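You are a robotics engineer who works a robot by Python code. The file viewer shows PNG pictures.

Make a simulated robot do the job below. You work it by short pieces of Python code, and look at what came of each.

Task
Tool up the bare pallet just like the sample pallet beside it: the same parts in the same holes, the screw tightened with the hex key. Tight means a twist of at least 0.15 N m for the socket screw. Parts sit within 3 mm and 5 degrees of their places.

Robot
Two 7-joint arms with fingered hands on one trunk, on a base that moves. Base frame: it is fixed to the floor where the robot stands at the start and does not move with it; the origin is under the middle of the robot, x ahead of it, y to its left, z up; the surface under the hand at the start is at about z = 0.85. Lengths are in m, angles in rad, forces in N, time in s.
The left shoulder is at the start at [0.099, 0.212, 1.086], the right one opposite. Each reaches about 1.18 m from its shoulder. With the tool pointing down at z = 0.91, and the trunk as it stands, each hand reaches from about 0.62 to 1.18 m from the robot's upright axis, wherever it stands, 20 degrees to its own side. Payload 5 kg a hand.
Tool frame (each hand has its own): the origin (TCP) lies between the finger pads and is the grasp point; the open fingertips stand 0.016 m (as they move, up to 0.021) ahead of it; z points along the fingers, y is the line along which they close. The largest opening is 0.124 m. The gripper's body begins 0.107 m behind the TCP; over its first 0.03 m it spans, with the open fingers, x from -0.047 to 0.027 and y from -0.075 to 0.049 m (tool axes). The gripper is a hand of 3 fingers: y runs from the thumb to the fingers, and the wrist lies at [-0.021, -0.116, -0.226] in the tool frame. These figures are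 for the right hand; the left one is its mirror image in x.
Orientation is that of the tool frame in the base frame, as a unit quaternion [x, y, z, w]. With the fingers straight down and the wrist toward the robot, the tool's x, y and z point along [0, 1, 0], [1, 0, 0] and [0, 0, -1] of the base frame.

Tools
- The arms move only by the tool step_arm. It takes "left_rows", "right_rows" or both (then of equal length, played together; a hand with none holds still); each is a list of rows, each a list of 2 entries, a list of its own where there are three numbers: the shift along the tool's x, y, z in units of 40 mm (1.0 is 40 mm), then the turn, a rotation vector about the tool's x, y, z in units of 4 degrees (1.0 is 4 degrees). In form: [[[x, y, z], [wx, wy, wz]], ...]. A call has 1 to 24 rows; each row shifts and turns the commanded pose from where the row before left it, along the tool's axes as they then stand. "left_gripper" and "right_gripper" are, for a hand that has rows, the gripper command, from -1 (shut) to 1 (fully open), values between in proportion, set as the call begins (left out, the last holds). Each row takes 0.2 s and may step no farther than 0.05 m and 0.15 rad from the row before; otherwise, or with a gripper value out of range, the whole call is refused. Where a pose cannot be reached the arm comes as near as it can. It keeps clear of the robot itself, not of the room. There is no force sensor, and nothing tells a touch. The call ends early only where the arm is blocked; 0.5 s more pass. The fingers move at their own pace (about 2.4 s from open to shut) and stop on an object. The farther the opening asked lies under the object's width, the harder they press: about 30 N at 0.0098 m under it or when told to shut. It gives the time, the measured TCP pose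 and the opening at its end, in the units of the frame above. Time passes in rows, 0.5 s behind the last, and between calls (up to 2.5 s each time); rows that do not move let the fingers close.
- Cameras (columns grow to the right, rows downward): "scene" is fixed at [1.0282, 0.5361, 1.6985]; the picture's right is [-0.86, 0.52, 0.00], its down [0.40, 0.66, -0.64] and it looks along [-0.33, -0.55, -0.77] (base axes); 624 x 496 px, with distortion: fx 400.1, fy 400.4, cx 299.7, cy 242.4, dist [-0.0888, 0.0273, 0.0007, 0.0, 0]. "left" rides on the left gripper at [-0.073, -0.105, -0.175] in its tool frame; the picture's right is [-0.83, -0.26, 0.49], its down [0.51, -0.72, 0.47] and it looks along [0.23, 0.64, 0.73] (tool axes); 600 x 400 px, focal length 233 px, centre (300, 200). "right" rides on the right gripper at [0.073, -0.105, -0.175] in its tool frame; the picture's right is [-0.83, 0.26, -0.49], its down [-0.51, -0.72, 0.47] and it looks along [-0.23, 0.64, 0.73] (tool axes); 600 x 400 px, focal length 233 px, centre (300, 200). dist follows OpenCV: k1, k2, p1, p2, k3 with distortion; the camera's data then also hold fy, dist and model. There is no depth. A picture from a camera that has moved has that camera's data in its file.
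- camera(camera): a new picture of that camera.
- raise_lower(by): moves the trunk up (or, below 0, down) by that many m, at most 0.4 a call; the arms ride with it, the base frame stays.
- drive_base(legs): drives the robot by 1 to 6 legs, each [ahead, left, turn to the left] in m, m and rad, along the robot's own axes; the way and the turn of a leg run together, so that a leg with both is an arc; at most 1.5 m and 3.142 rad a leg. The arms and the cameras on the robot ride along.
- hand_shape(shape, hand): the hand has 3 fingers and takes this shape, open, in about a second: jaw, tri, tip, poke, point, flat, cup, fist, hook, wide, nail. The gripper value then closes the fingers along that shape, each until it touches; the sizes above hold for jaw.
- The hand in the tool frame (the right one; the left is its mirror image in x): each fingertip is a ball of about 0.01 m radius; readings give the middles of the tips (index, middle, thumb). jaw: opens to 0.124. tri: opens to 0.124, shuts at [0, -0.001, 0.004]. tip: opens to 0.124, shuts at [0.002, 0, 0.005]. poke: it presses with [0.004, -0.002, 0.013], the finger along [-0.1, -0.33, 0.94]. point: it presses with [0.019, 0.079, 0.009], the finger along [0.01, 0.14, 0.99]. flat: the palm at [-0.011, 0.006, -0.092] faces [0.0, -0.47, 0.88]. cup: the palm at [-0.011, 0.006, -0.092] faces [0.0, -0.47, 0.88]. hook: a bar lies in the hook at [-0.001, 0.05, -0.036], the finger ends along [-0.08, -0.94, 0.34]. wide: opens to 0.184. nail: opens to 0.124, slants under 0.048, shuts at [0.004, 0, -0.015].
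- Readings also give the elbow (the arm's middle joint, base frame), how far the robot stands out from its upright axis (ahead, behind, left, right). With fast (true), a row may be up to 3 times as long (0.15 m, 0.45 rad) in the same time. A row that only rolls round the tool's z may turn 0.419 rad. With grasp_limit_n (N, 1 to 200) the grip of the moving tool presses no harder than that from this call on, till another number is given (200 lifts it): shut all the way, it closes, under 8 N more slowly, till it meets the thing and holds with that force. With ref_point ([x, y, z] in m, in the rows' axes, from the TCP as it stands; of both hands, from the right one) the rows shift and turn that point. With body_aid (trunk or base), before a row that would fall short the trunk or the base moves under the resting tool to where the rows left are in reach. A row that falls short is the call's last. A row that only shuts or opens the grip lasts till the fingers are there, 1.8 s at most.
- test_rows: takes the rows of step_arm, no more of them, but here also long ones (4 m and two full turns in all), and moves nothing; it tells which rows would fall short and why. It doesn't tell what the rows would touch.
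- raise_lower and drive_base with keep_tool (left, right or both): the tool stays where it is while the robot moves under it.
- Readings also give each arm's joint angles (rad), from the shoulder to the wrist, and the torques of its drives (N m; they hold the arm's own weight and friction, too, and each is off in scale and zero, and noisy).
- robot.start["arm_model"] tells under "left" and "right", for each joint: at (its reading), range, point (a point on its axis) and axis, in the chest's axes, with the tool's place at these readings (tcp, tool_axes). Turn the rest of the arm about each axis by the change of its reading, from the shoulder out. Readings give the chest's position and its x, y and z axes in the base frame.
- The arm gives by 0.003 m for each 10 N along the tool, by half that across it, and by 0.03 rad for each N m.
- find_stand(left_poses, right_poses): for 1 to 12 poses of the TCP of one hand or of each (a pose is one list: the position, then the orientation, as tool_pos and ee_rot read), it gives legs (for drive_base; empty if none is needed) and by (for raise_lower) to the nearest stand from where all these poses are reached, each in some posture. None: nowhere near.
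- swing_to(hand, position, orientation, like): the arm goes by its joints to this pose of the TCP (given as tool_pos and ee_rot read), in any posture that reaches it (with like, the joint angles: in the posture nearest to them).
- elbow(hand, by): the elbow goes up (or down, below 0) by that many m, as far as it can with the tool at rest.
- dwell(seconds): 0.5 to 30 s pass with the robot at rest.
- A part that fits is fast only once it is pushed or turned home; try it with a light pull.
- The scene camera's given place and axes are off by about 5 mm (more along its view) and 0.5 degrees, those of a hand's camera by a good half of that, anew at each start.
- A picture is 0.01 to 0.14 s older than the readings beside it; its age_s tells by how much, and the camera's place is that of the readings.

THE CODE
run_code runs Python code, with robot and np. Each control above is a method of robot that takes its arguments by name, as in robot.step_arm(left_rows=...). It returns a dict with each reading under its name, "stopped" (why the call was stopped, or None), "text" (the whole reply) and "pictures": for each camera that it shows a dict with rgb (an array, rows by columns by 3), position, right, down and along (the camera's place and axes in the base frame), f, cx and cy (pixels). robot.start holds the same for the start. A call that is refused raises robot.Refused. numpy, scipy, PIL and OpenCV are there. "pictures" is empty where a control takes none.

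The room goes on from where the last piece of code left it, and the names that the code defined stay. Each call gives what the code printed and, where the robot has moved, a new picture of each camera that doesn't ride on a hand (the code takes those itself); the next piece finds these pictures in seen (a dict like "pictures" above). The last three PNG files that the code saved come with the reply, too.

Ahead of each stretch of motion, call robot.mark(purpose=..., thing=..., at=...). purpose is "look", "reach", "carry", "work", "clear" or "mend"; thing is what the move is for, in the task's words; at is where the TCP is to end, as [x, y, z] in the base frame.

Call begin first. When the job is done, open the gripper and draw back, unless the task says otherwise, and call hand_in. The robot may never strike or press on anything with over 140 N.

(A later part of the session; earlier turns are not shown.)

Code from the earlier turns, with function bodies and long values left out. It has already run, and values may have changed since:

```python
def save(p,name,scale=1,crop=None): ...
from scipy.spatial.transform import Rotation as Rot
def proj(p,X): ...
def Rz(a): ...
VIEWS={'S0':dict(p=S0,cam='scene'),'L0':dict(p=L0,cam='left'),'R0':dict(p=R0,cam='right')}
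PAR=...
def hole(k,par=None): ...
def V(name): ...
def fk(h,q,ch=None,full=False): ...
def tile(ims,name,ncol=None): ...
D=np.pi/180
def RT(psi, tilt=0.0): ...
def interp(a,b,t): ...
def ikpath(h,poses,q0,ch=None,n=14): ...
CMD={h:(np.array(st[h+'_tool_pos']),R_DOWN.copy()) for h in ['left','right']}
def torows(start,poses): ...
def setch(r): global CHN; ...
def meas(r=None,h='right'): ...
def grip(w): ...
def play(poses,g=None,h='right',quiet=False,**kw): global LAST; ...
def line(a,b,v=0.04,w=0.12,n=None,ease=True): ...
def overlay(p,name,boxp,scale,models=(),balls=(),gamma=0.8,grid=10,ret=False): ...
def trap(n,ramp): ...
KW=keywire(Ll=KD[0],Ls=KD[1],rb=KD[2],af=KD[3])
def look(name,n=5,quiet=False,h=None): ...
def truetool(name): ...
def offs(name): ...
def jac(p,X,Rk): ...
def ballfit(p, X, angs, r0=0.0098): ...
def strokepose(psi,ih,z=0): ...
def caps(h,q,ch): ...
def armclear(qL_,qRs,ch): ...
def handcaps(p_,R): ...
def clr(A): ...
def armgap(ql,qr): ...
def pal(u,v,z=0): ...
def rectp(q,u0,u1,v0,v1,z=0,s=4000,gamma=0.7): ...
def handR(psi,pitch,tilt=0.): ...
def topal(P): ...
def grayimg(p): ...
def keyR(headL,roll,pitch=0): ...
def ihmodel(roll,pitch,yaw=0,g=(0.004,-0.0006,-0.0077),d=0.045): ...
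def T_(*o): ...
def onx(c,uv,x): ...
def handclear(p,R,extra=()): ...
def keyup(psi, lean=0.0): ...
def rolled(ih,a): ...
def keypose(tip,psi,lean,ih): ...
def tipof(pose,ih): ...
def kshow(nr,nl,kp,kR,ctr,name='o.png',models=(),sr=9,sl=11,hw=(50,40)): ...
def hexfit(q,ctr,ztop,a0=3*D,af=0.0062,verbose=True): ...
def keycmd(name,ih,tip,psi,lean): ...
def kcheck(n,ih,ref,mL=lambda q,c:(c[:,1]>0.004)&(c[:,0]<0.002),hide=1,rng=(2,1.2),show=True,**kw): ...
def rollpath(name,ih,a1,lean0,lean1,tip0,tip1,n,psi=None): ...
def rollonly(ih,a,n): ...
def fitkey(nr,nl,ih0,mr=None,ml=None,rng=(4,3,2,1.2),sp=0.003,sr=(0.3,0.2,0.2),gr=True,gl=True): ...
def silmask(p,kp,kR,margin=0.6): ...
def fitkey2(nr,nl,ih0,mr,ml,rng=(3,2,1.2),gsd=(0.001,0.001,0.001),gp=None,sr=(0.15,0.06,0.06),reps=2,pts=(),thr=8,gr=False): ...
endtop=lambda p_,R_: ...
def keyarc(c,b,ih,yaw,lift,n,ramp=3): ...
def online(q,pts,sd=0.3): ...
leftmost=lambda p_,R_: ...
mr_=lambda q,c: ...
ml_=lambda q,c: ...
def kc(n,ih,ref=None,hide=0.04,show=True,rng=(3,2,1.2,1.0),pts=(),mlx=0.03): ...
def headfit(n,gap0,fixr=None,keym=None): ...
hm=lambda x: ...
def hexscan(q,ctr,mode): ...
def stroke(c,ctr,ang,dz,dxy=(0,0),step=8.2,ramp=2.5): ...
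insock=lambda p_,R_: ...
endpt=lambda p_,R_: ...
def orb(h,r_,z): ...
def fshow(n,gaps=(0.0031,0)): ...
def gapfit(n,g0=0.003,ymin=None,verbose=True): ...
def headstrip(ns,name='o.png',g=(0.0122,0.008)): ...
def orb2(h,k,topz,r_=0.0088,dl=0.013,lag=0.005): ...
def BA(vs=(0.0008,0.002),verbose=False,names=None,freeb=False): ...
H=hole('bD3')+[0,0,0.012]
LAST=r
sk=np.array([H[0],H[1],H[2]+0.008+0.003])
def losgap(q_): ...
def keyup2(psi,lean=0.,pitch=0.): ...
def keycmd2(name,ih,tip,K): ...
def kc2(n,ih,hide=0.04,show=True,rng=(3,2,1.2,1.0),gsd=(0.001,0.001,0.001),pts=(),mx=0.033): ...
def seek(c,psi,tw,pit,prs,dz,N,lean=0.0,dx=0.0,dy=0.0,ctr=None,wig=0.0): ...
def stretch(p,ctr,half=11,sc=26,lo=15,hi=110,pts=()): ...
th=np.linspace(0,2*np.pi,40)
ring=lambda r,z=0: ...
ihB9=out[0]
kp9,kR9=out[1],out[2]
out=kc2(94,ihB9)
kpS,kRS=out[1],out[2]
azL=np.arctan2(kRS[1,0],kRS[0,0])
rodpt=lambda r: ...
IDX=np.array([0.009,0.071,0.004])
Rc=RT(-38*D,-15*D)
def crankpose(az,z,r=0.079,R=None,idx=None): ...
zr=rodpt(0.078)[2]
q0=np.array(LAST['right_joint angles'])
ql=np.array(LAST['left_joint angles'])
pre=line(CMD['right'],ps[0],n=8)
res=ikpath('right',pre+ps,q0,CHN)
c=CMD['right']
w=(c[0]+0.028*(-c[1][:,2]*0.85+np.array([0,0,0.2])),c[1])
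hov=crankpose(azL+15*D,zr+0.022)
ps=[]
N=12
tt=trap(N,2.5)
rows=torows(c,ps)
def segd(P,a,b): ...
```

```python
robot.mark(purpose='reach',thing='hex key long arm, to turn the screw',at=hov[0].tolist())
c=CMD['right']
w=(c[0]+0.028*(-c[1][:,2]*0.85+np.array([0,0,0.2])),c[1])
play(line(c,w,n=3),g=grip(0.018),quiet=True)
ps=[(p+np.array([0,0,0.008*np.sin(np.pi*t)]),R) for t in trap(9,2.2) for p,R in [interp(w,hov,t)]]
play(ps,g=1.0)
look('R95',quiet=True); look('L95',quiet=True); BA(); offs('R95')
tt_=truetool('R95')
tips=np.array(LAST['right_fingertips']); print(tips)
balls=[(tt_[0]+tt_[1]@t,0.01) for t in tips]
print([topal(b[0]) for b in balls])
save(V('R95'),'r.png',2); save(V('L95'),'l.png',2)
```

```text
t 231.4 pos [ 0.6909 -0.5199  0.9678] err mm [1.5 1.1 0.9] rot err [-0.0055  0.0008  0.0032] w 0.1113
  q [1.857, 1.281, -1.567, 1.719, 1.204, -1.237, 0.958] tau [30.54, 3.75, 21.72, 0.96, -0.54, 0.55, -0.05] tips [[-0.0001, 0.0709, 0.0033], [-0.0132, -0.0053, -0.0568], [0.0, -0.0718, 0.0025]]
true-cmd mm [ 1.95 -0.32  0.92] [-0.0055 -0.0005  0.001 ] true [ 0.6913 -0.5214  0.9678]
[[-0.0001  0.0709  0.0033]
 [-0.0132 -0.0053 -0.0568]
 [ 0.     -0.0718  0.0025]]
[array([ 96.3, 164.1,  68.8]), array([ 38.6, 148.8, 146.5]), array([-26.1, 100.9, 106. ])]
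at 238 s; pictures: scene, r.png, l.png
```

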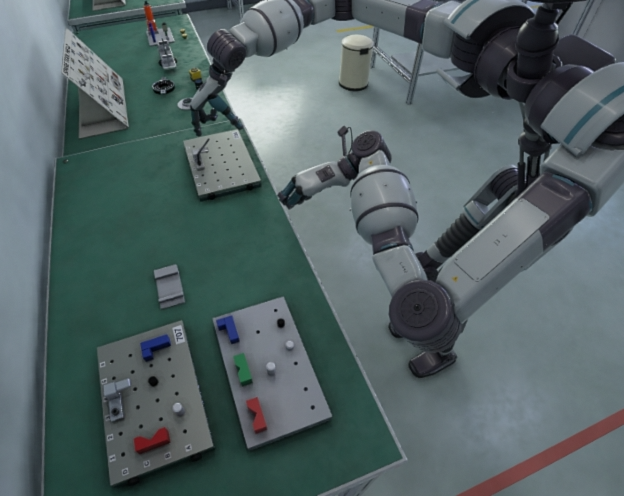

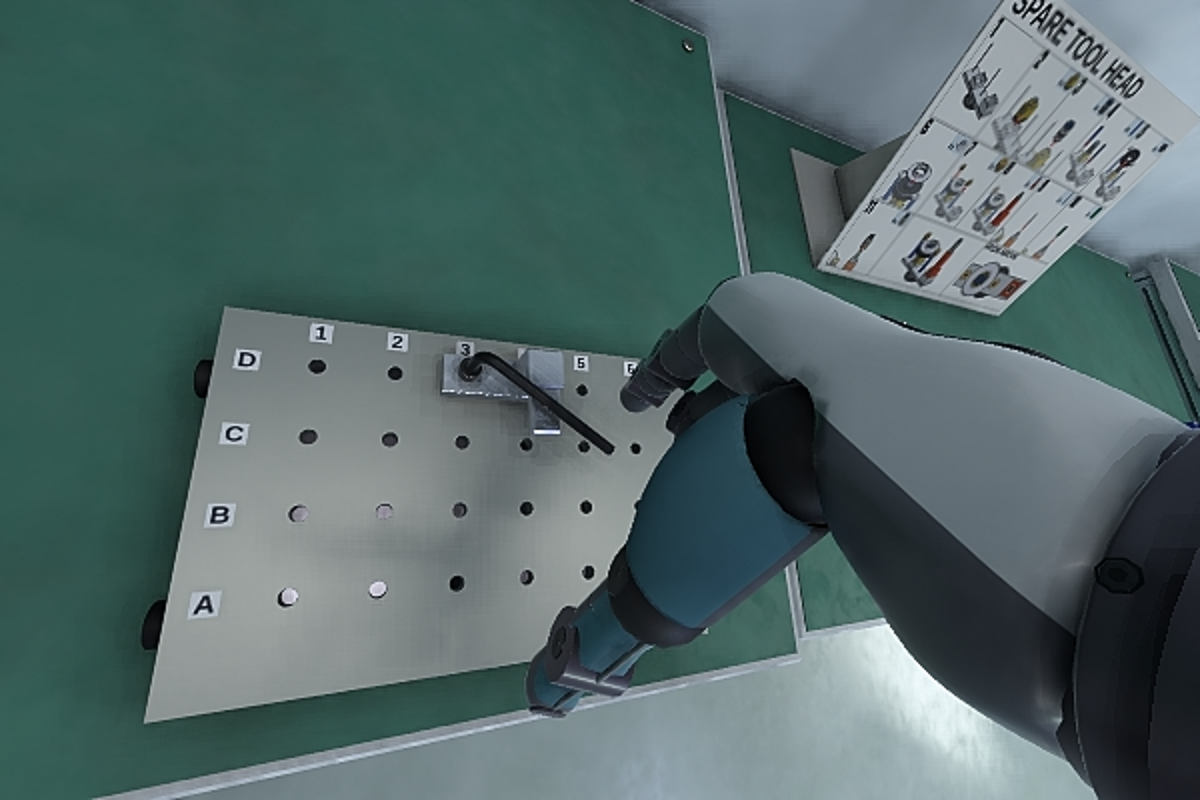

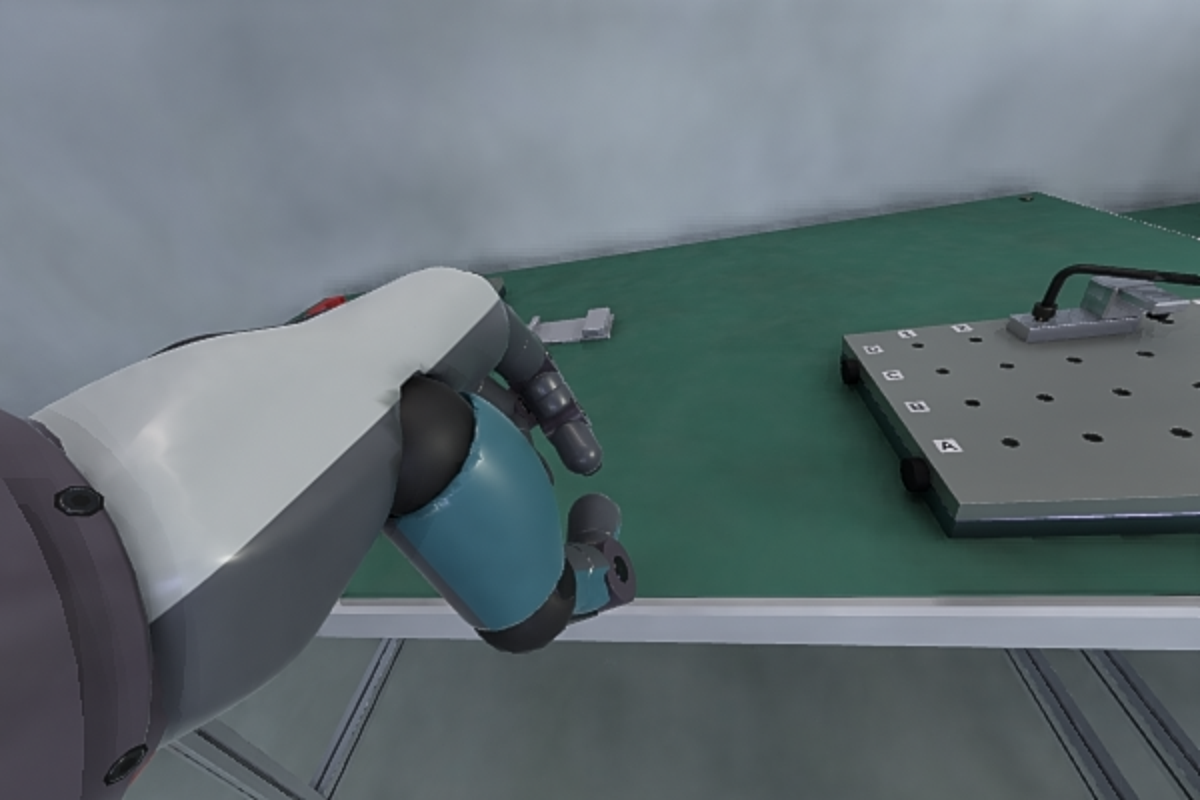

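```python
r_=robot.camera(camera='right'); print(r_['right_fingertips'],r_['right_grip_width'])
IDX=np.array(r_['right_fingertips'][0]); IDX[0]=0.0
az0=azL+np.arcsin(0.0135/0.080)       # ball azimuth at first contact
zr=rodpt(0.079)[2]-0.0003
def zrod(turned): return zr-0.00125*turned/(2*np.pi)
def crank(t0,t1,step=14,ramp=2.5,r=0.080,R=None):
    n=int(np.ceil(abs(t1-t0)/(step*D)+ramp-1))
    return [crankpose(az0-(t0+(t1-t0)*s),zrod(t0+(t1-t0)*s),r,R) for s in trap(n,ramp)]
c=CMD['right']
s0=crankpose(az0+5*D,zr,0.080)
ps=line(c,s0,n=4)
ps+=crank(-5*D,125*D)
print(len(ps))
robot.mark(purpose='work',thing='socket screw: run it down with the hex key',at=ps[-1][0].tolist())
play(ps)
turned=125*D
def keystate(n,az,z,show=True):
    # fit the free-standing key in both hand views
    if 'R%d'%n not in VIEWS:
        look('R%d'%n,quiet=True); look('L%d'%n,quiet=True); BA()
    K=Rz(az-azL)@kRS; p=sk+Rz(az-azL)@(kpS-sk)+np.array([0,0,z])
    t=truetool('R%d'%n); tips=np.array(robot.camera(camera='right')['right_fingertips'])
    ball=t[0]+t[1]@tips[0]
    print('ball r %.1f az %.1f h %.1f'%(np.hypot(*(ball-sk)[:2])*1000,np.degrees(np.arctan2(*(ball-sk)[1::-1])),topal(ball)[2]),'tips',tips[0])
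    if show:
        ims=[]
        for v,sc,hw in (('R%d'%n,5,(90,70)),('L%d'%n,6,(75,58))):
            uv=proj(V(v),p+K@np.array([0.035,0.01,0]))[0].astype(int)
            ims.append(overlay(V(v),'t.png',(uv[0]-hw[0],uv[1]-hw[1],uv[0]+hw[0],uv[1]+hw[1]),sc,models=[(KW,p,K)],ret=True))
        tile(ims,'o.png',2)
    return p,K
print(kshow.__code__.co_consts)
try: p_,K_=keystate(96,azL-turned,-0.00125*turned/(2*np.pi))
except Exception as e:
    print('ERR',repr(e)); save(V('R96'),'r.png',2); save(V('L96'),'l.png',2)
```

```text
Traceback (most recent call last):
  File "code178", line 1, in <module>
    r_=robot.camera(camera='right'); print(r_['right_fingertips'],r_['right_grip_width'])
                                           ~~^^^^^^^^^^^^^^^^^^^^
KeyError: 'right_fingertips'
at 240 s; pictures: none, as the robot has not moved
```

```python
print([k for k in r_.keys()]); print(r_['text'])
```

```text
['stopped', 'text', 'taken', 'pictures']
taken
at 240 s; pictures: none, as the robot has not moved
```

```python
IDX=np.array([0.0,0.071,0.0033])
az0=azL+np.arcsin(0.0135/0.080)       # ball azimuth at first contact
zr=rodpt(0.079)[2]-0.0003
def zrod(turned): return zr-0.00125*turned/(2*np.pi)
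def crank(t0,t1,step=14,ramp=2.5,r=0.080,R=None):
    n=int(np.ceil(abs(t1-t0)/(step*D)+ramp-1))
    return [crankpose(az0-(t0+(t1-t0)*s),zrod(t0+(t1-t0)*s),r,R) for s in trap(n,ramp)]
c=CMD['right']
s0=crankpose(az0+5*D,zr,0.080)
ps=line(c,s0,n=4)
ps+=crank(-5*D,125*D)
print(len(ps))
robot.mark(purpose='work',thing='socket screw: run it down with the hex key',at=ps[-1][0].tolist())
play(ps)
turned=125*D
def keystate(n,az,z,show=True):
    if 'R%d'%n not in VIEWS:
        look('R%d'%n,quiet=True); look('L%d'%n,quiet=True); BA()
    K=Rz(az-azL)@kRS; p=sk+Rz(az-azL)@(kpS-sk)+np.array([0,0,z])
    t=truetool('R%d'%n); tips=np.array(LAST['right_fingertips'])
    ball=t[0]+t[1]@tips[0]
    print('ball r %.1f az %.1f h %.1f'%(np.hypot(*(ball-sk)[:2])*1000,np.degrees(np.arctan2(*(ball-sk)[1::-1])),topal(ball)[2]),'tips',tips[0])
    if show:
        ims=[]
        for v,sc,hw in (('R%d'%n,5,(90,70)),('L%d'%n,6,(75,58))):
            uv=proj(V(v),p+K@np.array([0.035,0.01,0]))[0].astype(int)
            ims.append(overlay(V(v),'t.png',(uv[0]-hw[0],uv[1]-hw[1],uv[0]+hw[0],uv[1]+hw[1]),sc,models=[(KW,p,K)],ret=True))
        tile(ims,'o.png',2)
    return p,K
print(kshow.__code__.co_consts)
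try: p_,K_=keystate(96,azL-turned,-0.00125*turned/(2*np.pi))
except Exception as e:
    print('ERR',repr(e)); save(V('R96'),'r.png',2); save(V('L96'),'l.png',2)
```

```text
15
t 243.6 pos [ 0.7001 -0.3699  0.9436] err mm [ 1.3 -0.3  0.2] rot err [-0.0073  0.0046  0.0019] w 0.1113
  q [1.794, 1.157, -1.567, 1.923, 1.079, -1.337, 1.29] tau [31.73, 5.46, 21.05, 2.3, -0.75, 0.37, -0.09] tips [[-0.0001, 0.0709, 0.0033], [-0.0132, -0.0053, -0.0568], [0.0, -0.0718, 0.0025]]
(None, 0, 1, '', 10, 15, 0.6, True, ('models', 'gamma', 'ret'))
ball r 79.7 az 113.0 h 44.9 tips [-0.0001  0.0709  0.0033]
at 250 s; pictures: scene, o.png
```

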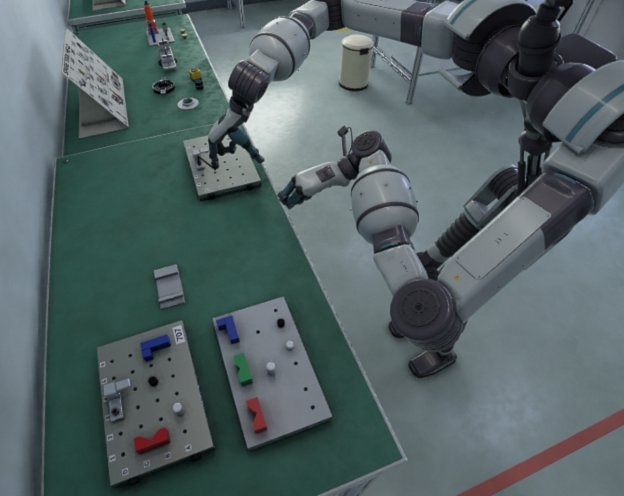

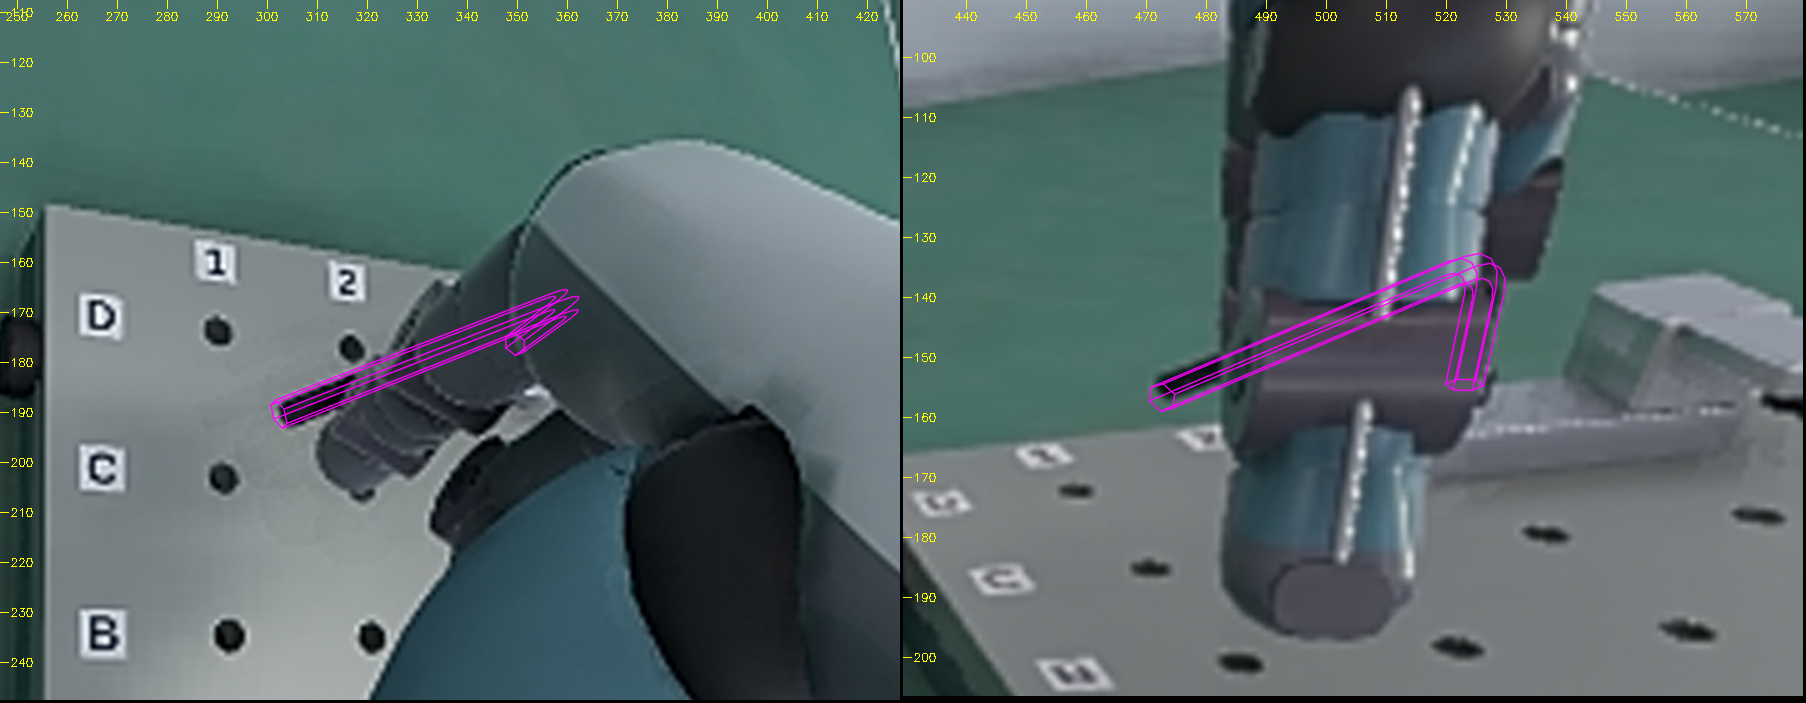

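```python
ps=crank(turned,360*D)
print(len(ps))
robot.mark(purpose='work',thing='socket screw: run it down with the hex key',at=ps[-1][0].tolist())
play(ps)
turned=360*D
p_,K_=keystate(97,azL-turned,-0.00125*turned/(2*np.pi))
ims=[stretch(V('L%d'%n),sk-np.array([0,0,0.005]),half=14,sc=16,lo=-5,hi=120) for n in (95,97)]+[stretch(V('R%d'%n),sk-np.array([0,0,0.005]),half=14,sc=16,lo=-5,hi=120) for n in (95,97)]
tile(ims,'s.png',4)
```

```text
19
t 254.5 pos [ 0.6891 -0.5114  0.9432] err mm [ 1.2 -0.3  0.6] rot err [-0.0074  0.0002  0.0016] w 0.1113
  q [1.81, 1.278, -1.559, 1.738, 1.168, -1.211, 0.997] tau [30.23, 6.04, 21.72, 1.44, -0.41, 0.53, -0.06] tips [[-0.0001, 0.0709, 0.0033], [-0.0132, -0.0053, -0.0568], [0.0, -0.0718, 0.0025]]
ball r 79.5 az -121.3 h 44.2 tips [-0.0001  0.0709  0.0033]
at 261 s; pictures: scene, o.png, s.png
```

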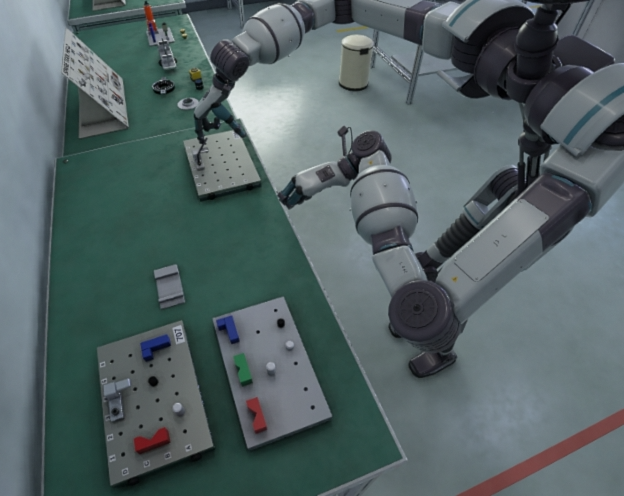

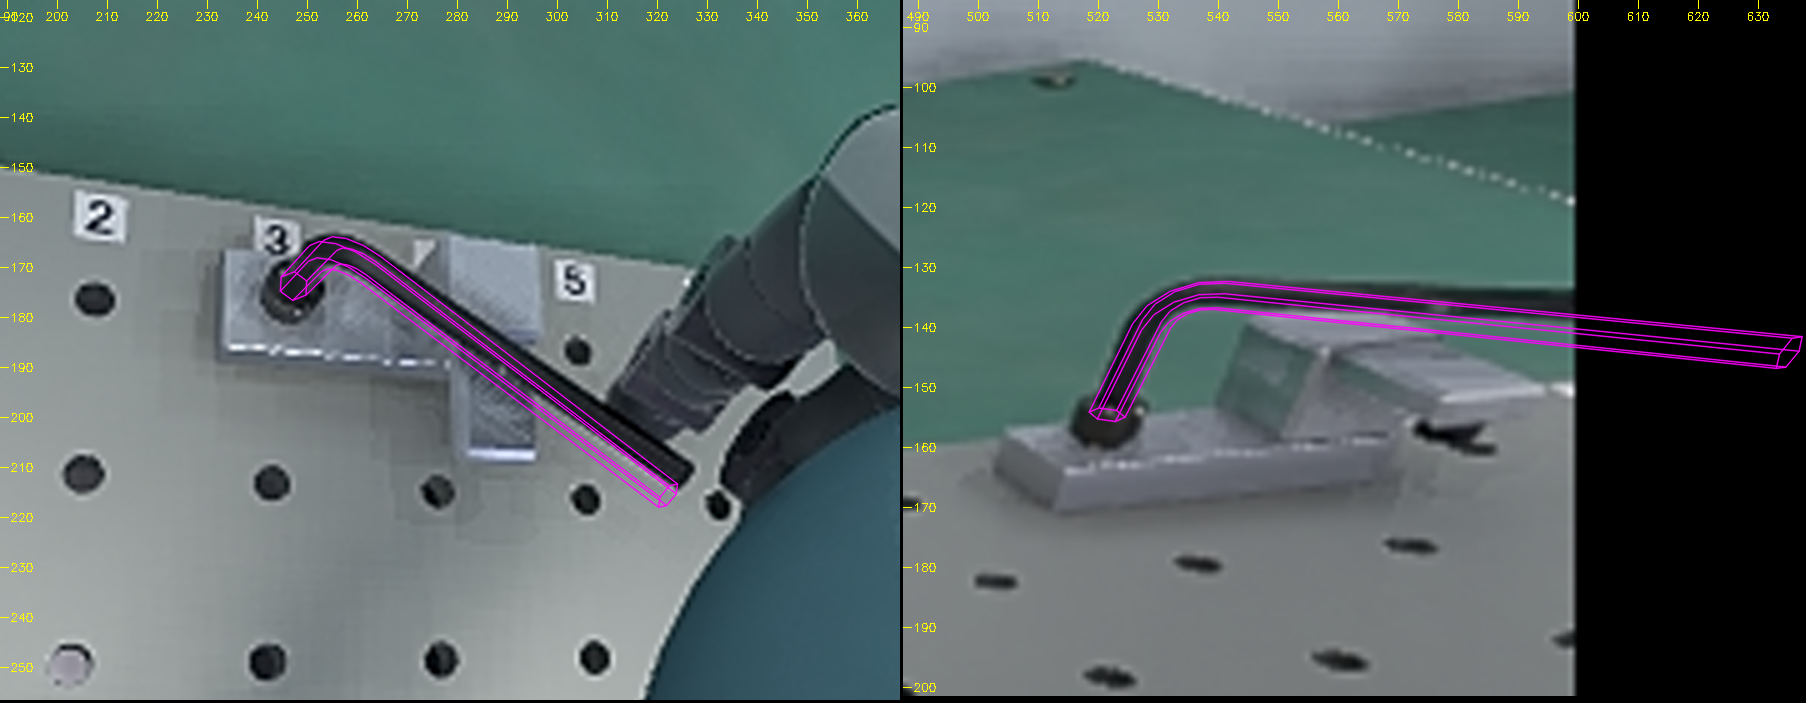

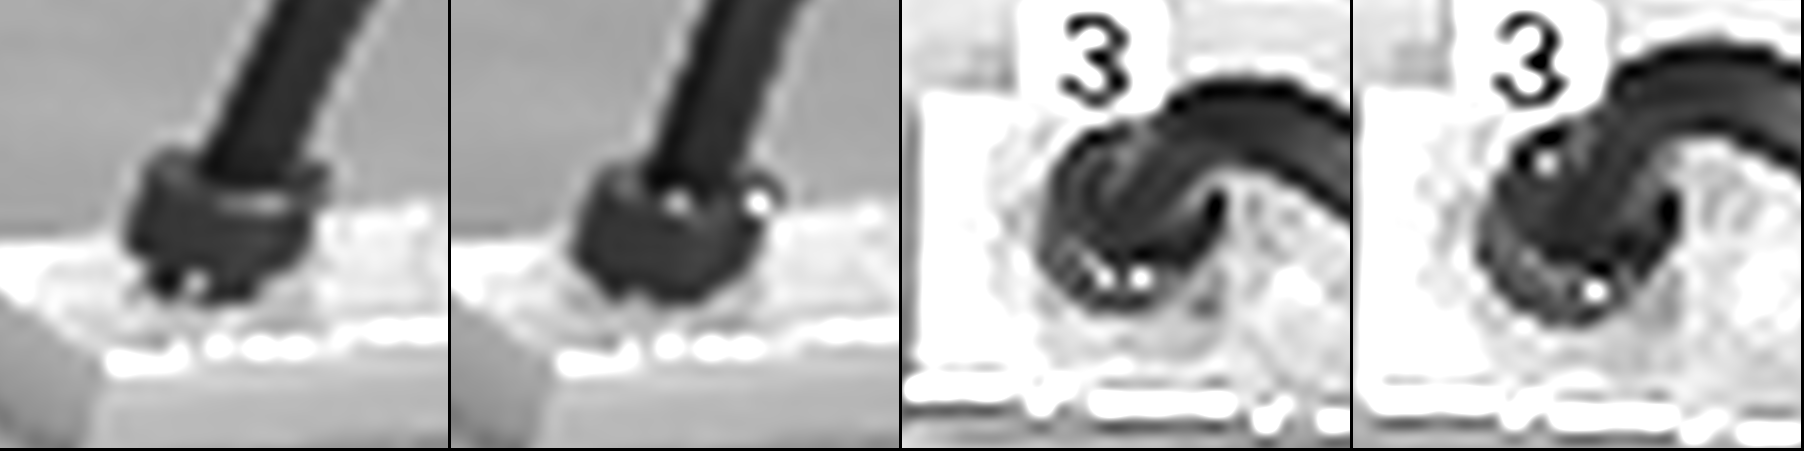

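```python
for n in ('L95','L97','L94'):
    try: print(n,gapfit(n))
    except Exception as e: print(n,'ERR',repr(e))
t=truetool('R97'); ih_=(t[1].T@(p_-t[0]),t[1].T@K_@Rot.from_rotvec([0,0,0]).as_matrix())
def sil(n,g):
    p=V(n)
    return stretch(p,H+np.array([0,0,0.005]),half=12,sc=24,lo=-5,hi=150,pts=[(H+np.c_[0.0065*np.cos(th),0.0065*np.sin(th),0*th+z],col) for z,col in ((g,(255,0,255)),(g+0.008,(255,0,255)),(0,(0,255,255)))])
tile([sil('L95',0.0032),sil('L97',0.00195)],'s.png',2)
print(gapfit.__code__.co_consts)
```

```text
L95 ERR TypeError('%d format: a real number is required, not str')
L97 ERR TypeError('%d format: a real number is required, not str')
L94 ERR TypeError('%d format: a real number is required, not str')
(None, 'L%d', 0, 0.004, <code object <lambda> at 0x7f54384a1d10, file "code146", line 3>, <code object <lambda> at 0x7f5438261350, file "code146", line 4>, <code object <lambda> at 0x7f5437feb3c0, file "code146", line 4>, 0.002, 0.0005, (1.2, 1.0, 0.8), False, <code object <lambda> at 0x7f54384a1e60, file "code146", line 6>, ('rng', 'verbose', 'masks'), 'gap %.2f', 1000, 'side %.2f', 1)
at 261 s; pictures: s.png
```

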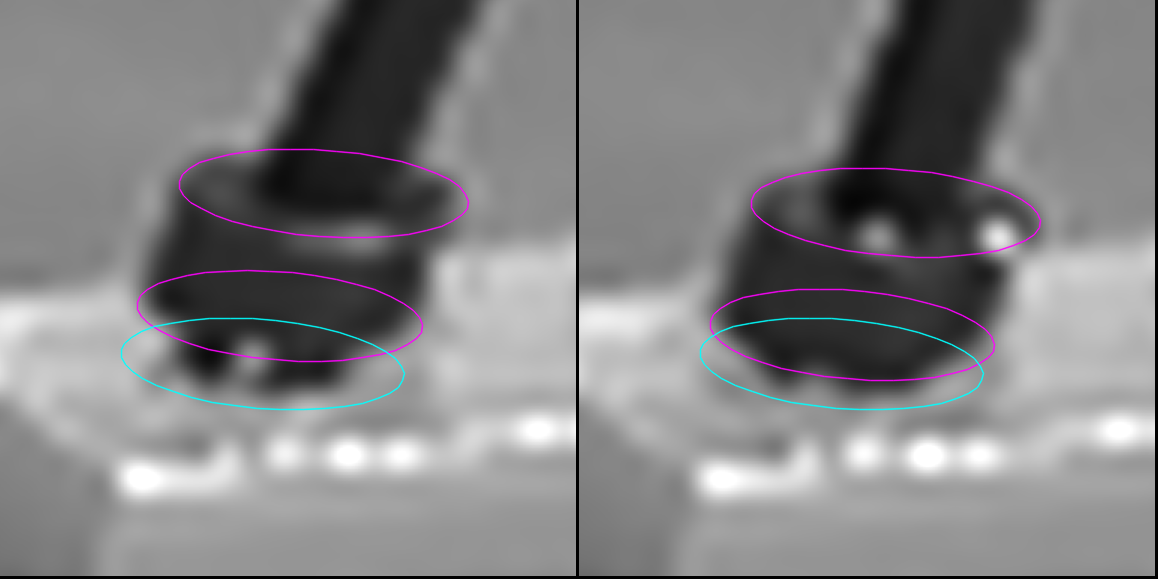

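```python
for n in (84,87,92,94,95,97):
    try: gapfit(n,0.003 if n<97 else 0.002)
    except Exception as e: print(n,'ERR',repr(e))
print([ (k,np.round(V(k)['position'],2).tolist()) for k in VIEWS if np.linalg.norm(V(k)['position']-hole('sD3'))<0.5])
```

```text
84 gap 3.45 side 0.13
87 gap 3.78 side 0.20
92 gap 3.66 side 0.18
94 gap 3.80 side 0.24
95 gap 3.73 side 0.26
97 gap 2.44 side 0.16
[('R4', [0.78, 0.24, 1.08]), ('R14', [0.76, 0.18, 1.06]), ('R15', [0.78, 0.05, 1.07]), ('R16', [0.78, 0.05, 1.04]), ('R17', [0.78, 0.05, 1.04]), ('R18', [0.78, 0.05, 1.09]), ('L25', [0.86, -0.15, 1.07]), ('L26', [0.87, -0.15, 1.04]), ('L27', [0.87, -0.15, 1.04]), ('L28', [0.87, -0.15, 1.07]), ('L29', [0.89, -0.07, 1.13]), ('L31', [0.95, -0.25, 1.02]), ('L32', [0.95, -0.25, 1.02]), ('R36', [0.99, -0.16, 1.16]), ('R37', [0.99, -0.16, 1.16]), ('R38', [0.99, -0.16, 1.16]), ('R39', [0.9, -0.07, 1.04]), ('R40', [0.9, -0.08, 1.02]), ('R41', [0.9, -0.08, 1.02]), ('R42', [0.9, -0.08, 1.03]), ('R43', [0.9, -0.08, 1.05])]
at 261 s; pictures: none, as the robot has not moved
```

```python
ps=crank(turned,720*D,step=17.5,ramp=2.8)
print(len(ps))
robot.mark(purpose='work',thing='socket screw: run it down with the hex key',at=ps[-1][0].tolist())
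play(ps)
turned=720*D
p_,K_=keystate(98,azL-turned,-0.00125*turned/(2*np.pi))
gapfit(98,0.001)
tile([sil('L97',0.00195),sil('L98',0.0007)],'s.png',2)
```

```text
23
t 266.1 pos [ 0.6893 -0.5111  0.9429] err mm [1.4 0.  1.6] rot err [-0.0083 -0.0024  0.0014] w 0.1113
  q [1.766, 1.272, -1.525, 1.733, 1.155, -1.211, 0.997] tau [29.99, 6.02, 21.75, 1.27, -0.42, 0.51, -0.14] tips [[-0.0001, 0.0709, 0.0033], [-0.0132, -0.0053, -0.0568], [0.0, -0.0718, 0.0025]]
ball r 79.2 az -121.1 h 43.7 tips [-0.0001  0.0709  0.0033]
98 gap 1.17 side 0.10
at 273 s; pictures: scene, o.png, s.png
```

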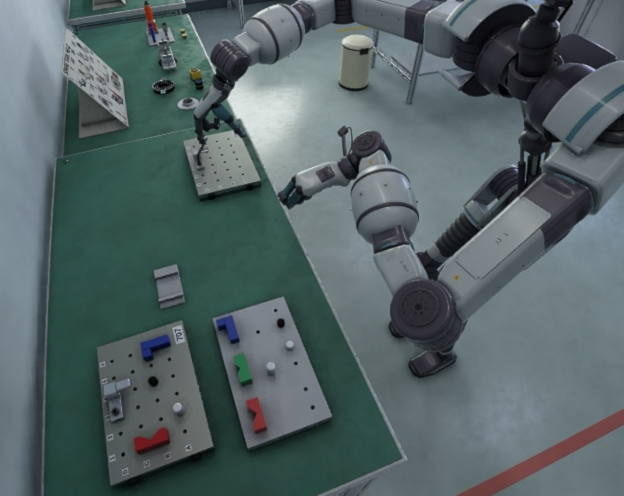

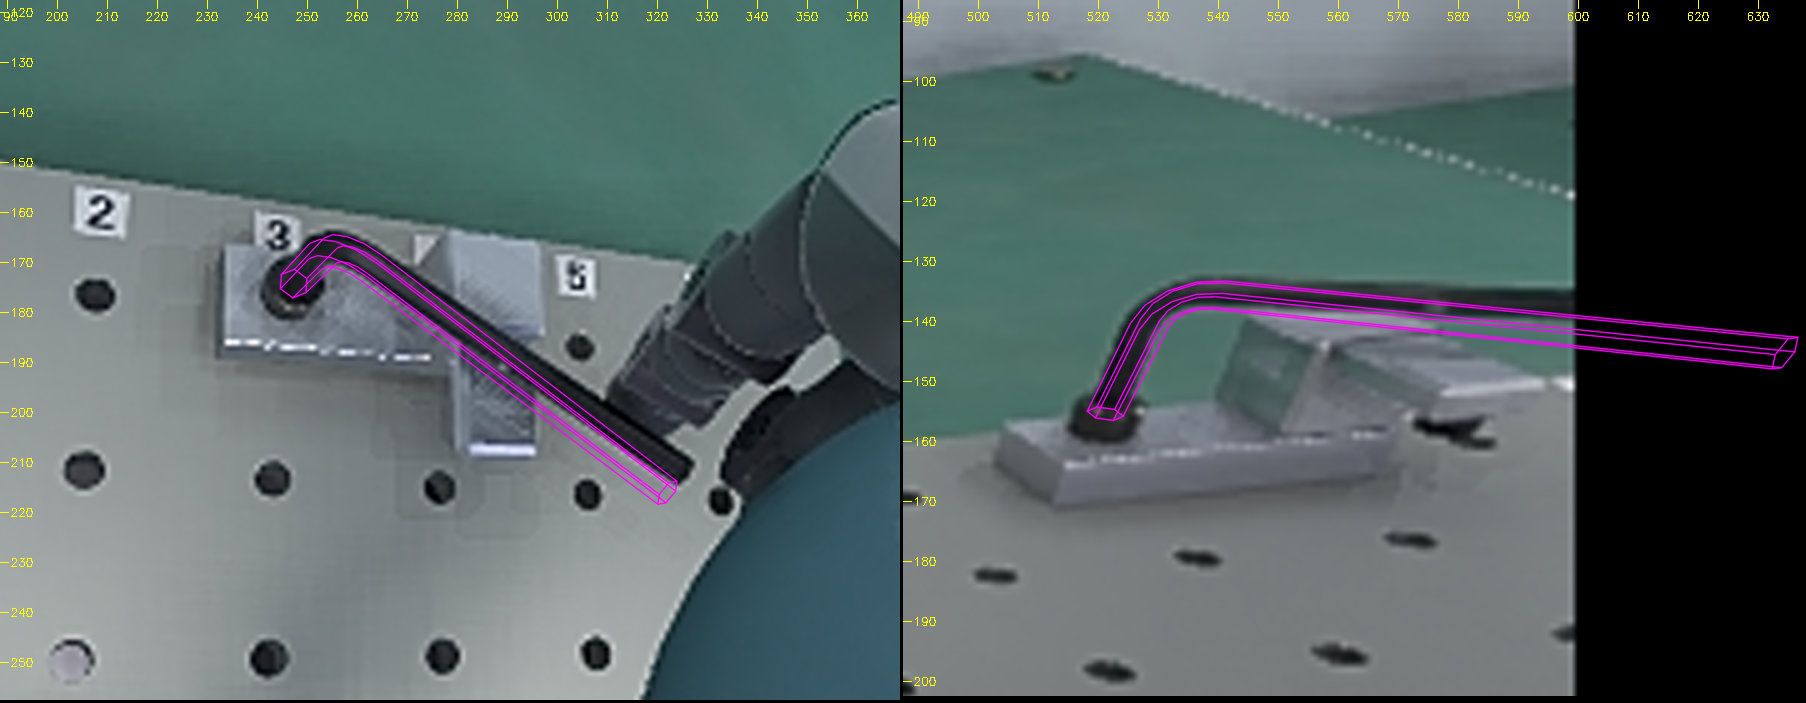

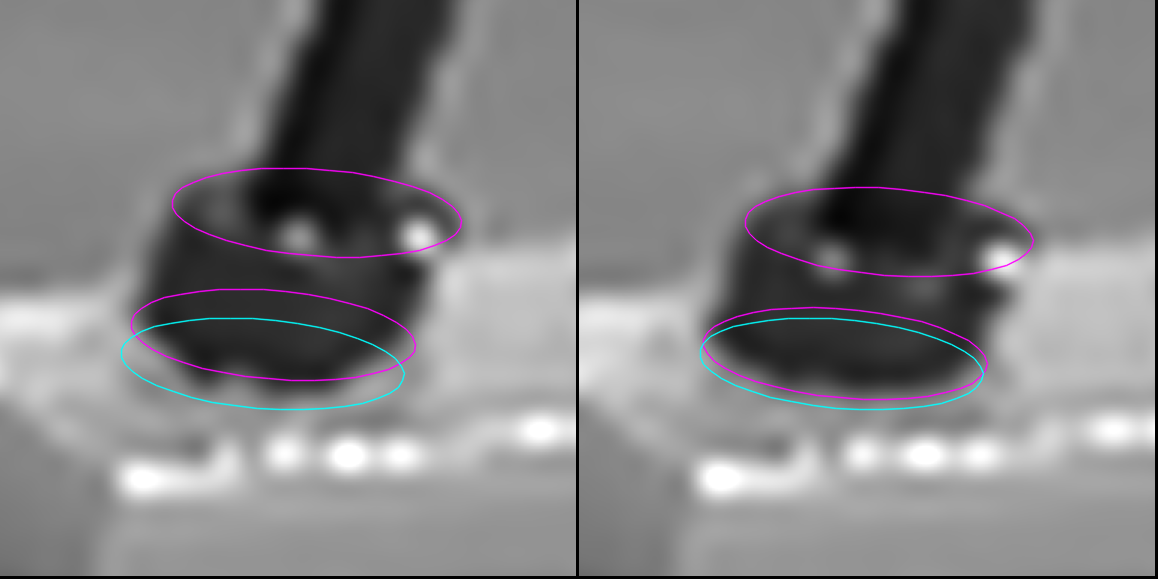

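```python
ps=crank(turned,880*D,step=16,ramp=2.5)
robot.mark(purpose='work',thing='socket screw: run it down with the hex key',at=ps[-1][0].tolist())
play(ps,quiet=True); turned=880*D
HIST=[]
def rec():
    m=meas(); c=CMD['right']
    e=dict(t=np.degrees(turned),tau=np.array(LAST['right_joint torques']),tip=np.array(LAST['right_fingertips'][0]),err=(m[0]+m[1]@IDX-c[0]-c[1]@IDX)*1000)
    az=az0-turned; tang=np.array([np.sin(az),-np.cos(az),0])
    HIST.append(e); print('%.0f'%e['t'],e['tau'],e['tip'],'err along %.1f'%(e['err']@tang),e['err'].round(1),LAST['stopped'])
    return e
def seat_steps(nmax,st=10):
    global turned
    for i in range(nmax):
        a=turned
        ps=[crankpose(az0-(a+st*D*s),zrod(a+st*D*s),0.080) for s in (0.5,1.0)]
        robot.mark(purpose='work',thing='socket screw: tighten with the hex key',at=ps[-1][0].tolist())
        play(ps,quiet=True); turned=a+st*D
        e=rec(); p=HIST[-2]
        if np.abs(e['tip']-HIST[0]['tip']).max()>0.00015 or np.abs(e['tau']-p['tau'])[4:].max()>0.5 or LAST['stopped']:
            print('change'); break
e=rec()
if np.abs(e['tip']-np.array([-0.0001,0.0709,0.0033])).max()<0.00015: seat_steps(10)
```

```text
880 [35.13  4.16 21.63  1.76 -0.74  0.52 -0.04] [-0.0001  0.0709  0.0033] err along 1.1 [ 1.1  0.1 -0.4] None
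890 [35.92  3.64 21.32  1.72 -0.75  0.52 -0.04] [-0.0001  0.0709  0.0033] err along 0.0 [-0.  -0.2 -0.3] None
900 [36.7   4.13 21.78  1.94 -0.74  0.52 -0.1 ] [-0.0001  0.0709  0.0033] err along -0.2 [0.6 1.4 0.1] None
910 [37.49  4.24 21.56  2.24 -0.72  0.57 -0.04] [-0.0001  0.0709  0.0033] err along 0.0 [0.2 0.2 1.7] None
920 [38.73  4.54 21.47  1.97 -0.69  0.57 -0.05] [-0.0001  0.0709  0.0033] err along -0.3 [-0.2  0.2 -1.9] None
930 [39.04  4.75 21.32  1.91 -0.71  0.59 -0.04] [-0.0001  0.0709  0.0033] err along 0.9 [2.  0.  0.1] None
940 [39.79  4.68 21.7   1.51 -0.68  0.46 -0.06] [-0.0001  0.0709  0.0033] err along 0.1 [ 0.4  0.1 -0.5] None
950 [38.98  5.05 21.51  1.89 -0.62  0.58 -0.06] [-0.0001  0.0709  0.0033] err along -0.6 [ 0.2  0.7 -0.7] None
960 [39.18  4.07 21.45  1.86 -0.6   0.61 -0.08] [-0.0001  0.0709  0.0033] err along 0.1 [-0.7 -0.1  1.1] None
970 [39.09  4.73 21.36  1.67 -0.64  0.49 -0.07] [-0.0001  0.0709  0.0033] err along -1.2 [0.4 1.2 0.3] None
980 [38.66  4.31 21.42  1.52 -0.43  0.61 -0.11] [-0.0001  0.0709  0.0033] err along -0.7 [1.6 0.1 0.3] None
at 287 s; pictures: scene
```

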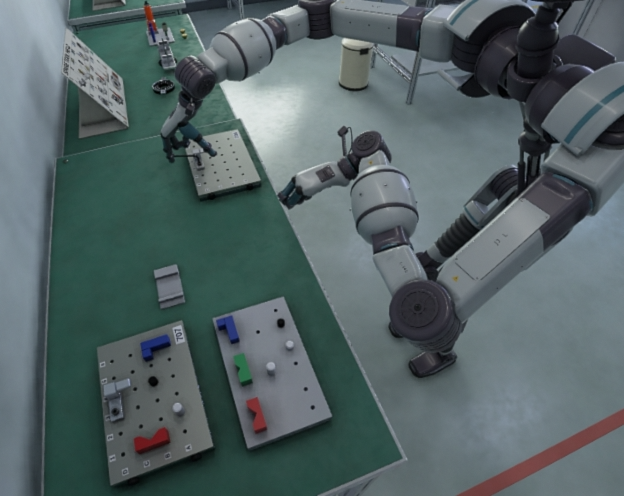

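```python
p_,K_=keystate(99,azL-turned,-0.00125*turned/(2*np.pi))
try: gapfit(99,0.0004)
except Exception as e: print(repr(e))
tile([sil('L98',0.00117),sil('L99',0.00027)],'s.png',2)
q=np.array(LAST['right_joint angles'])
f=fk('right',q,CHN); print(type(f),len(f),[np.shape(x) for x in f])
def Jtip(q,pt):
    f0=fk('right',q,CHN); P0=f0[0]+f0[1]@pt; J=[]
    for i in range(7):
        d=q.copy(); d[i]+=1e-5; f1=fk('right',d,CHN); J.append((f1[0]+f1[1]@pt-P0)/1e-5)
    return np.array(J).T
az=az0-turned-np.arcsin(0.0135/0.08); tang=np.array([np.sin(az),-np.cos(az),0])
print('tau for 2 N',(Jtip(q,IDX).T@tang*2).round(2))
```

```text
ball r 81.2 az -21.9 h 41.8 tips [-0.0001  0.0709  0.0033]
99 gap 0.29 side 0.21
<class 'tuple'> 2 [(3,), (3, 3)]
tau for 2 N [-0.24  1.77 -0.42 -0.98 -0.34 -0.46  0.03]
at 295 s; pictures: o.png, s.png
```

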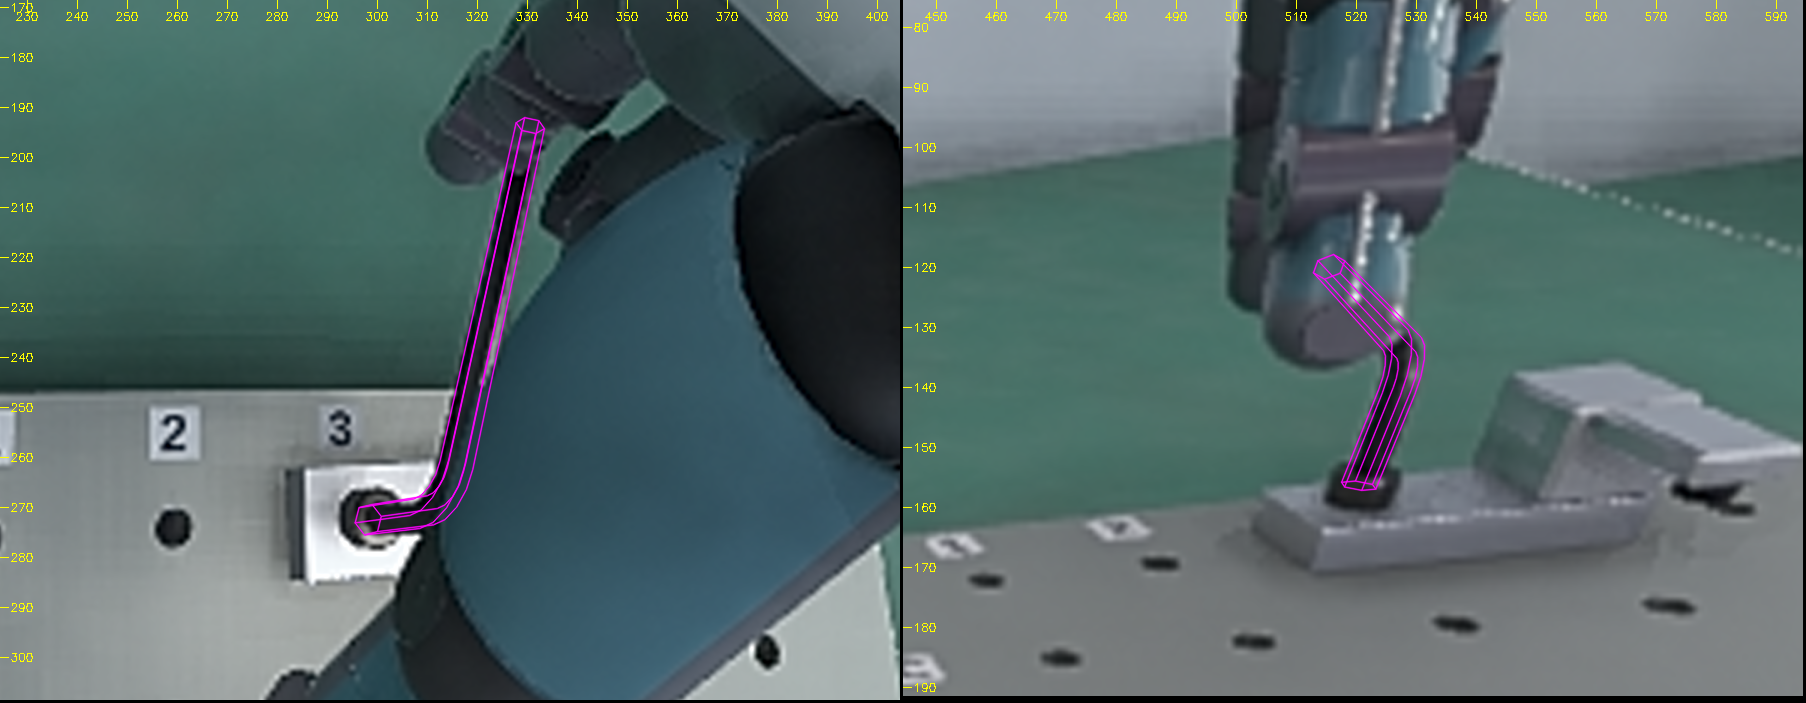

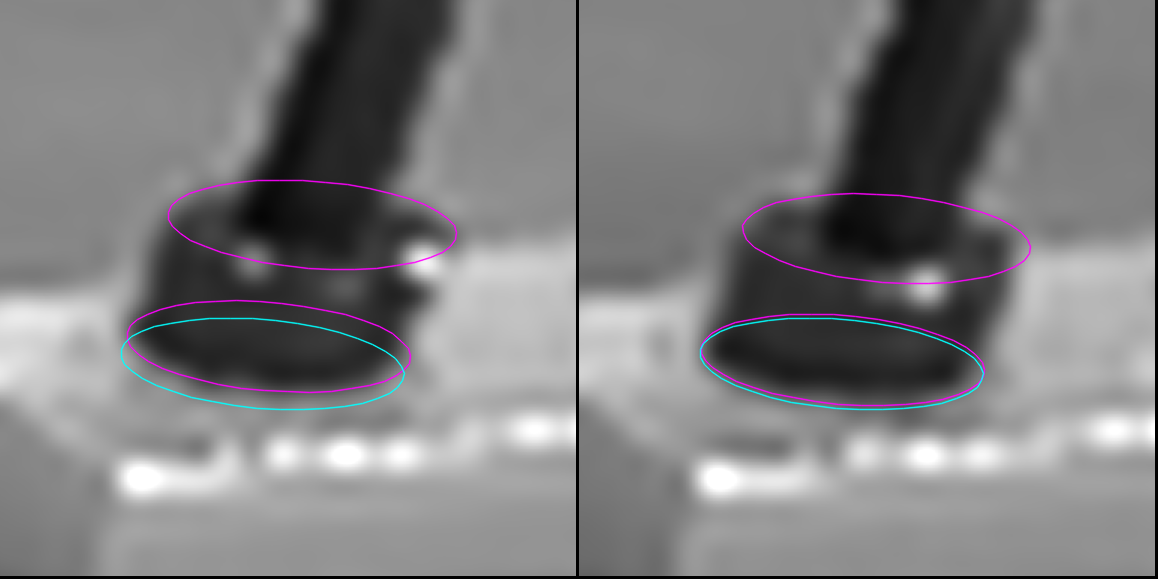

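```python
def fest(e,base):
    q=np.array(LAST['right_joint angles'])
    az=az0-turned-np.arcsin(0.0135/0.08); tang=np.array([np.sin(az),-np.cos(az),0])
    s=Jtip(q,IDX).T@tang; w=1/np.array([1.0,0.6,0.4,0.4,0.1,0.07,0.05])**2
    return float(((e['tau']-base)*s*w).sum()/(s*s*w).sum())
def seat_steps(nmax,st=10):
    global turned
    for i in range(nmax):
        a=turned
        ps=[crankpose(az0-(a+st*D*s),zrod(a+st*D*s),0.0795) for s in (0.5,1.0)]
        robot.mark(purpose='work',thing='socket screw: tighten with the hex key',at=ps[-1][0].tolist())
        play(ps,quiet=True); turned=a+st*D
        base=np.mean([h['tau'] for h in HIST[-2:]],0)
        e=rec(); F=fest(e,base); e['F']=F; print('    F %.1f'%F)
        if np.abs(e['tip']-HIST[0]['tip']).max()>0.00015 or F>0.9 or LAST['stopped']:
            print('change'); break
seat_steps(13)
```

```text
990 [37.95  4.91 21.37  1.76 -0.48  0.66 -0.12] [-0.0001  0.0709  0.0033] err along -1.4 [-0.4  1.9 -0.1] None
    F -0.3
1000 [37.67  5.17 21.16  1.75 -0.57  0.66 -0.1 ] [-0.0001  0.0709  0.0033] err along -0.6 [ 1.  -0.1  0.3] None
    F 0.1
1010 [36.76  5.21 21.55  1.84 -0.41  0.54 -0.09] [-0.0001  0.0709  0.0033] err along -0.6 [0.5 0.2 0.8] None
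    F 0.3
1020 [36.19  4.81 21.39  1.12 -0.41  0.53 -0.05] [-0.0001  0.0709  0.0033] err along -2.0 [1.7 1.1 0.9] None
    F 0.2
1030 [34.89  4.72 21.65  1.09 -0.44  0.63 -0.08] [-0.0001  0.0709  0.0033] err along -0.5 [0.3 0.5 1.4] None
    F -0.3
1040 [34.33  5.08 21.55  1.16 -0.4   0.52 -0.12] [-0.0001  0.0709  0.0033] err along -1.3 [1.1 1.3 1.4] None
    F 0.3
1050 [33.49  6.31 21.87  1.03 -0.41  0.5  -0.09] [-0.0001  0.0709  0.0033] err along 0.2 [-0.1  1.2  1.3] None
    F 0.3
1060 [31.37  6.5  21.73  1.62 -0.4   0.49 -0.13] [-0.0001  0.0709  0.0033] err along -1.2 [1.2 0.  1.8] None
    F 0.2
1070 [30.96  6.44 21.62  1.47 -0.33  0.43 -0.14] [-0.0001  0.0709  0.0033] err along 0.1 [0.3 0.9 0.9] None
    F 0.5
1080 [29.82  7.09 21.66  2.12 -0.24  0.36 -0.1 ] [0.0019 0.0617 0.0059] err along -3.1 [ 2.8 -1.5  1. ] None
    F 0.7
change
at 306 s; pictures: scene
```

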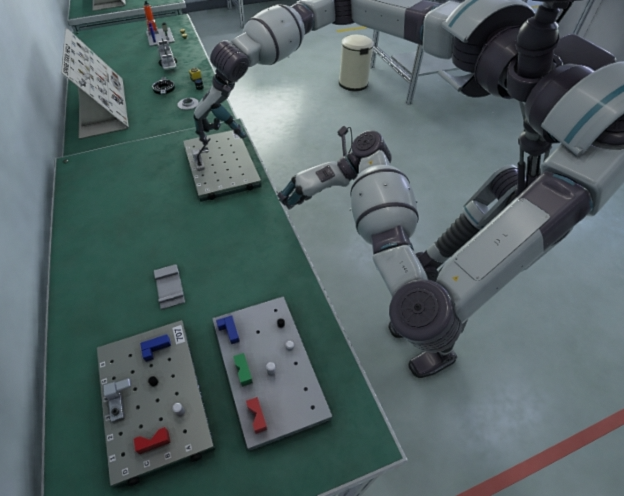

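```python
print(LAST['text'])
p_,K_=keystate(100,azL-turned,-0.00125*turned/(2*np.pi))
try: gapfit(100,0.0002)
except Exception as e: print(repr(e))
tile([sil('L99',0.00029),sil('L100',0.0)],'s.png',2)
save(V('R100'),'r.png',2)
```

```text
time_s: 306.1
left_tool_pos: [0.6391, -0.1499, 0.9308]
left_ee_rot: [0.651, 0.715, -0.021, 0.254]
left_grip_width: 0.0122
left_shape: nail
left_fingertips: [[-0.0045, 0.0158, -0.0136], [0.0129, -0.0047, -0.0577], [-0.0022, -0.0172, -0.0159]]
left_joint angles: [1.426, 0.298, -1.59, 2.168, -0.014, -1.85, 2.049]
left_joint torques: [38.58, -0.55, 13.55, 5.88, -2.0, 0.01, 0.67]
left_elbow: [0.6282, 0.339, 1.0406]
right_tool_pos: [0.6908, -0.5122, 0.9408]
right_ee_rot: [0.891, 0.436, -0.059, -0.114]
right_grip_width: 0.1105
right_shape: nail
right_fingertips: [[0.0019, 0.0617, 0.0059], [-0.0132, -0.0053, -0.0568], [0.0, -0.0718, 0.0025]]
right_joint angles: [1.772, 1.272, -1.527, 1.731, 1.159, -1.213, 0.993]
right_joint torques: [29.82, 7.09, 21.66, 2.12, -0.24, 0.36, -0.1]
right_elbow: [0.2018, -0.569, 1.2523]
right joints allow a turn about the tool's z of: [2.618, -3.316]
trunk travel left (down, up): [-0.475, 0.088]
robot x, y, heading: [0.1143, 0.1263, -0.213]
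stands out: [0.773, 0.26, 0.391, 0.736]
chest position: [0.1542, 0.1165, 1.2908]
chest axes: [[0.9, -0.1931, -0.3907], [0.2098, 0.9777, 0.0], [0.382, -0.082, 0.9205]]
ball r 76.6 az -127.7 h 41.6 tips [0.0019 0.0617 0.0059]
100 gap 0.16 side 0.24
at 314 s; pictures: o.png, s.png, r.png
```

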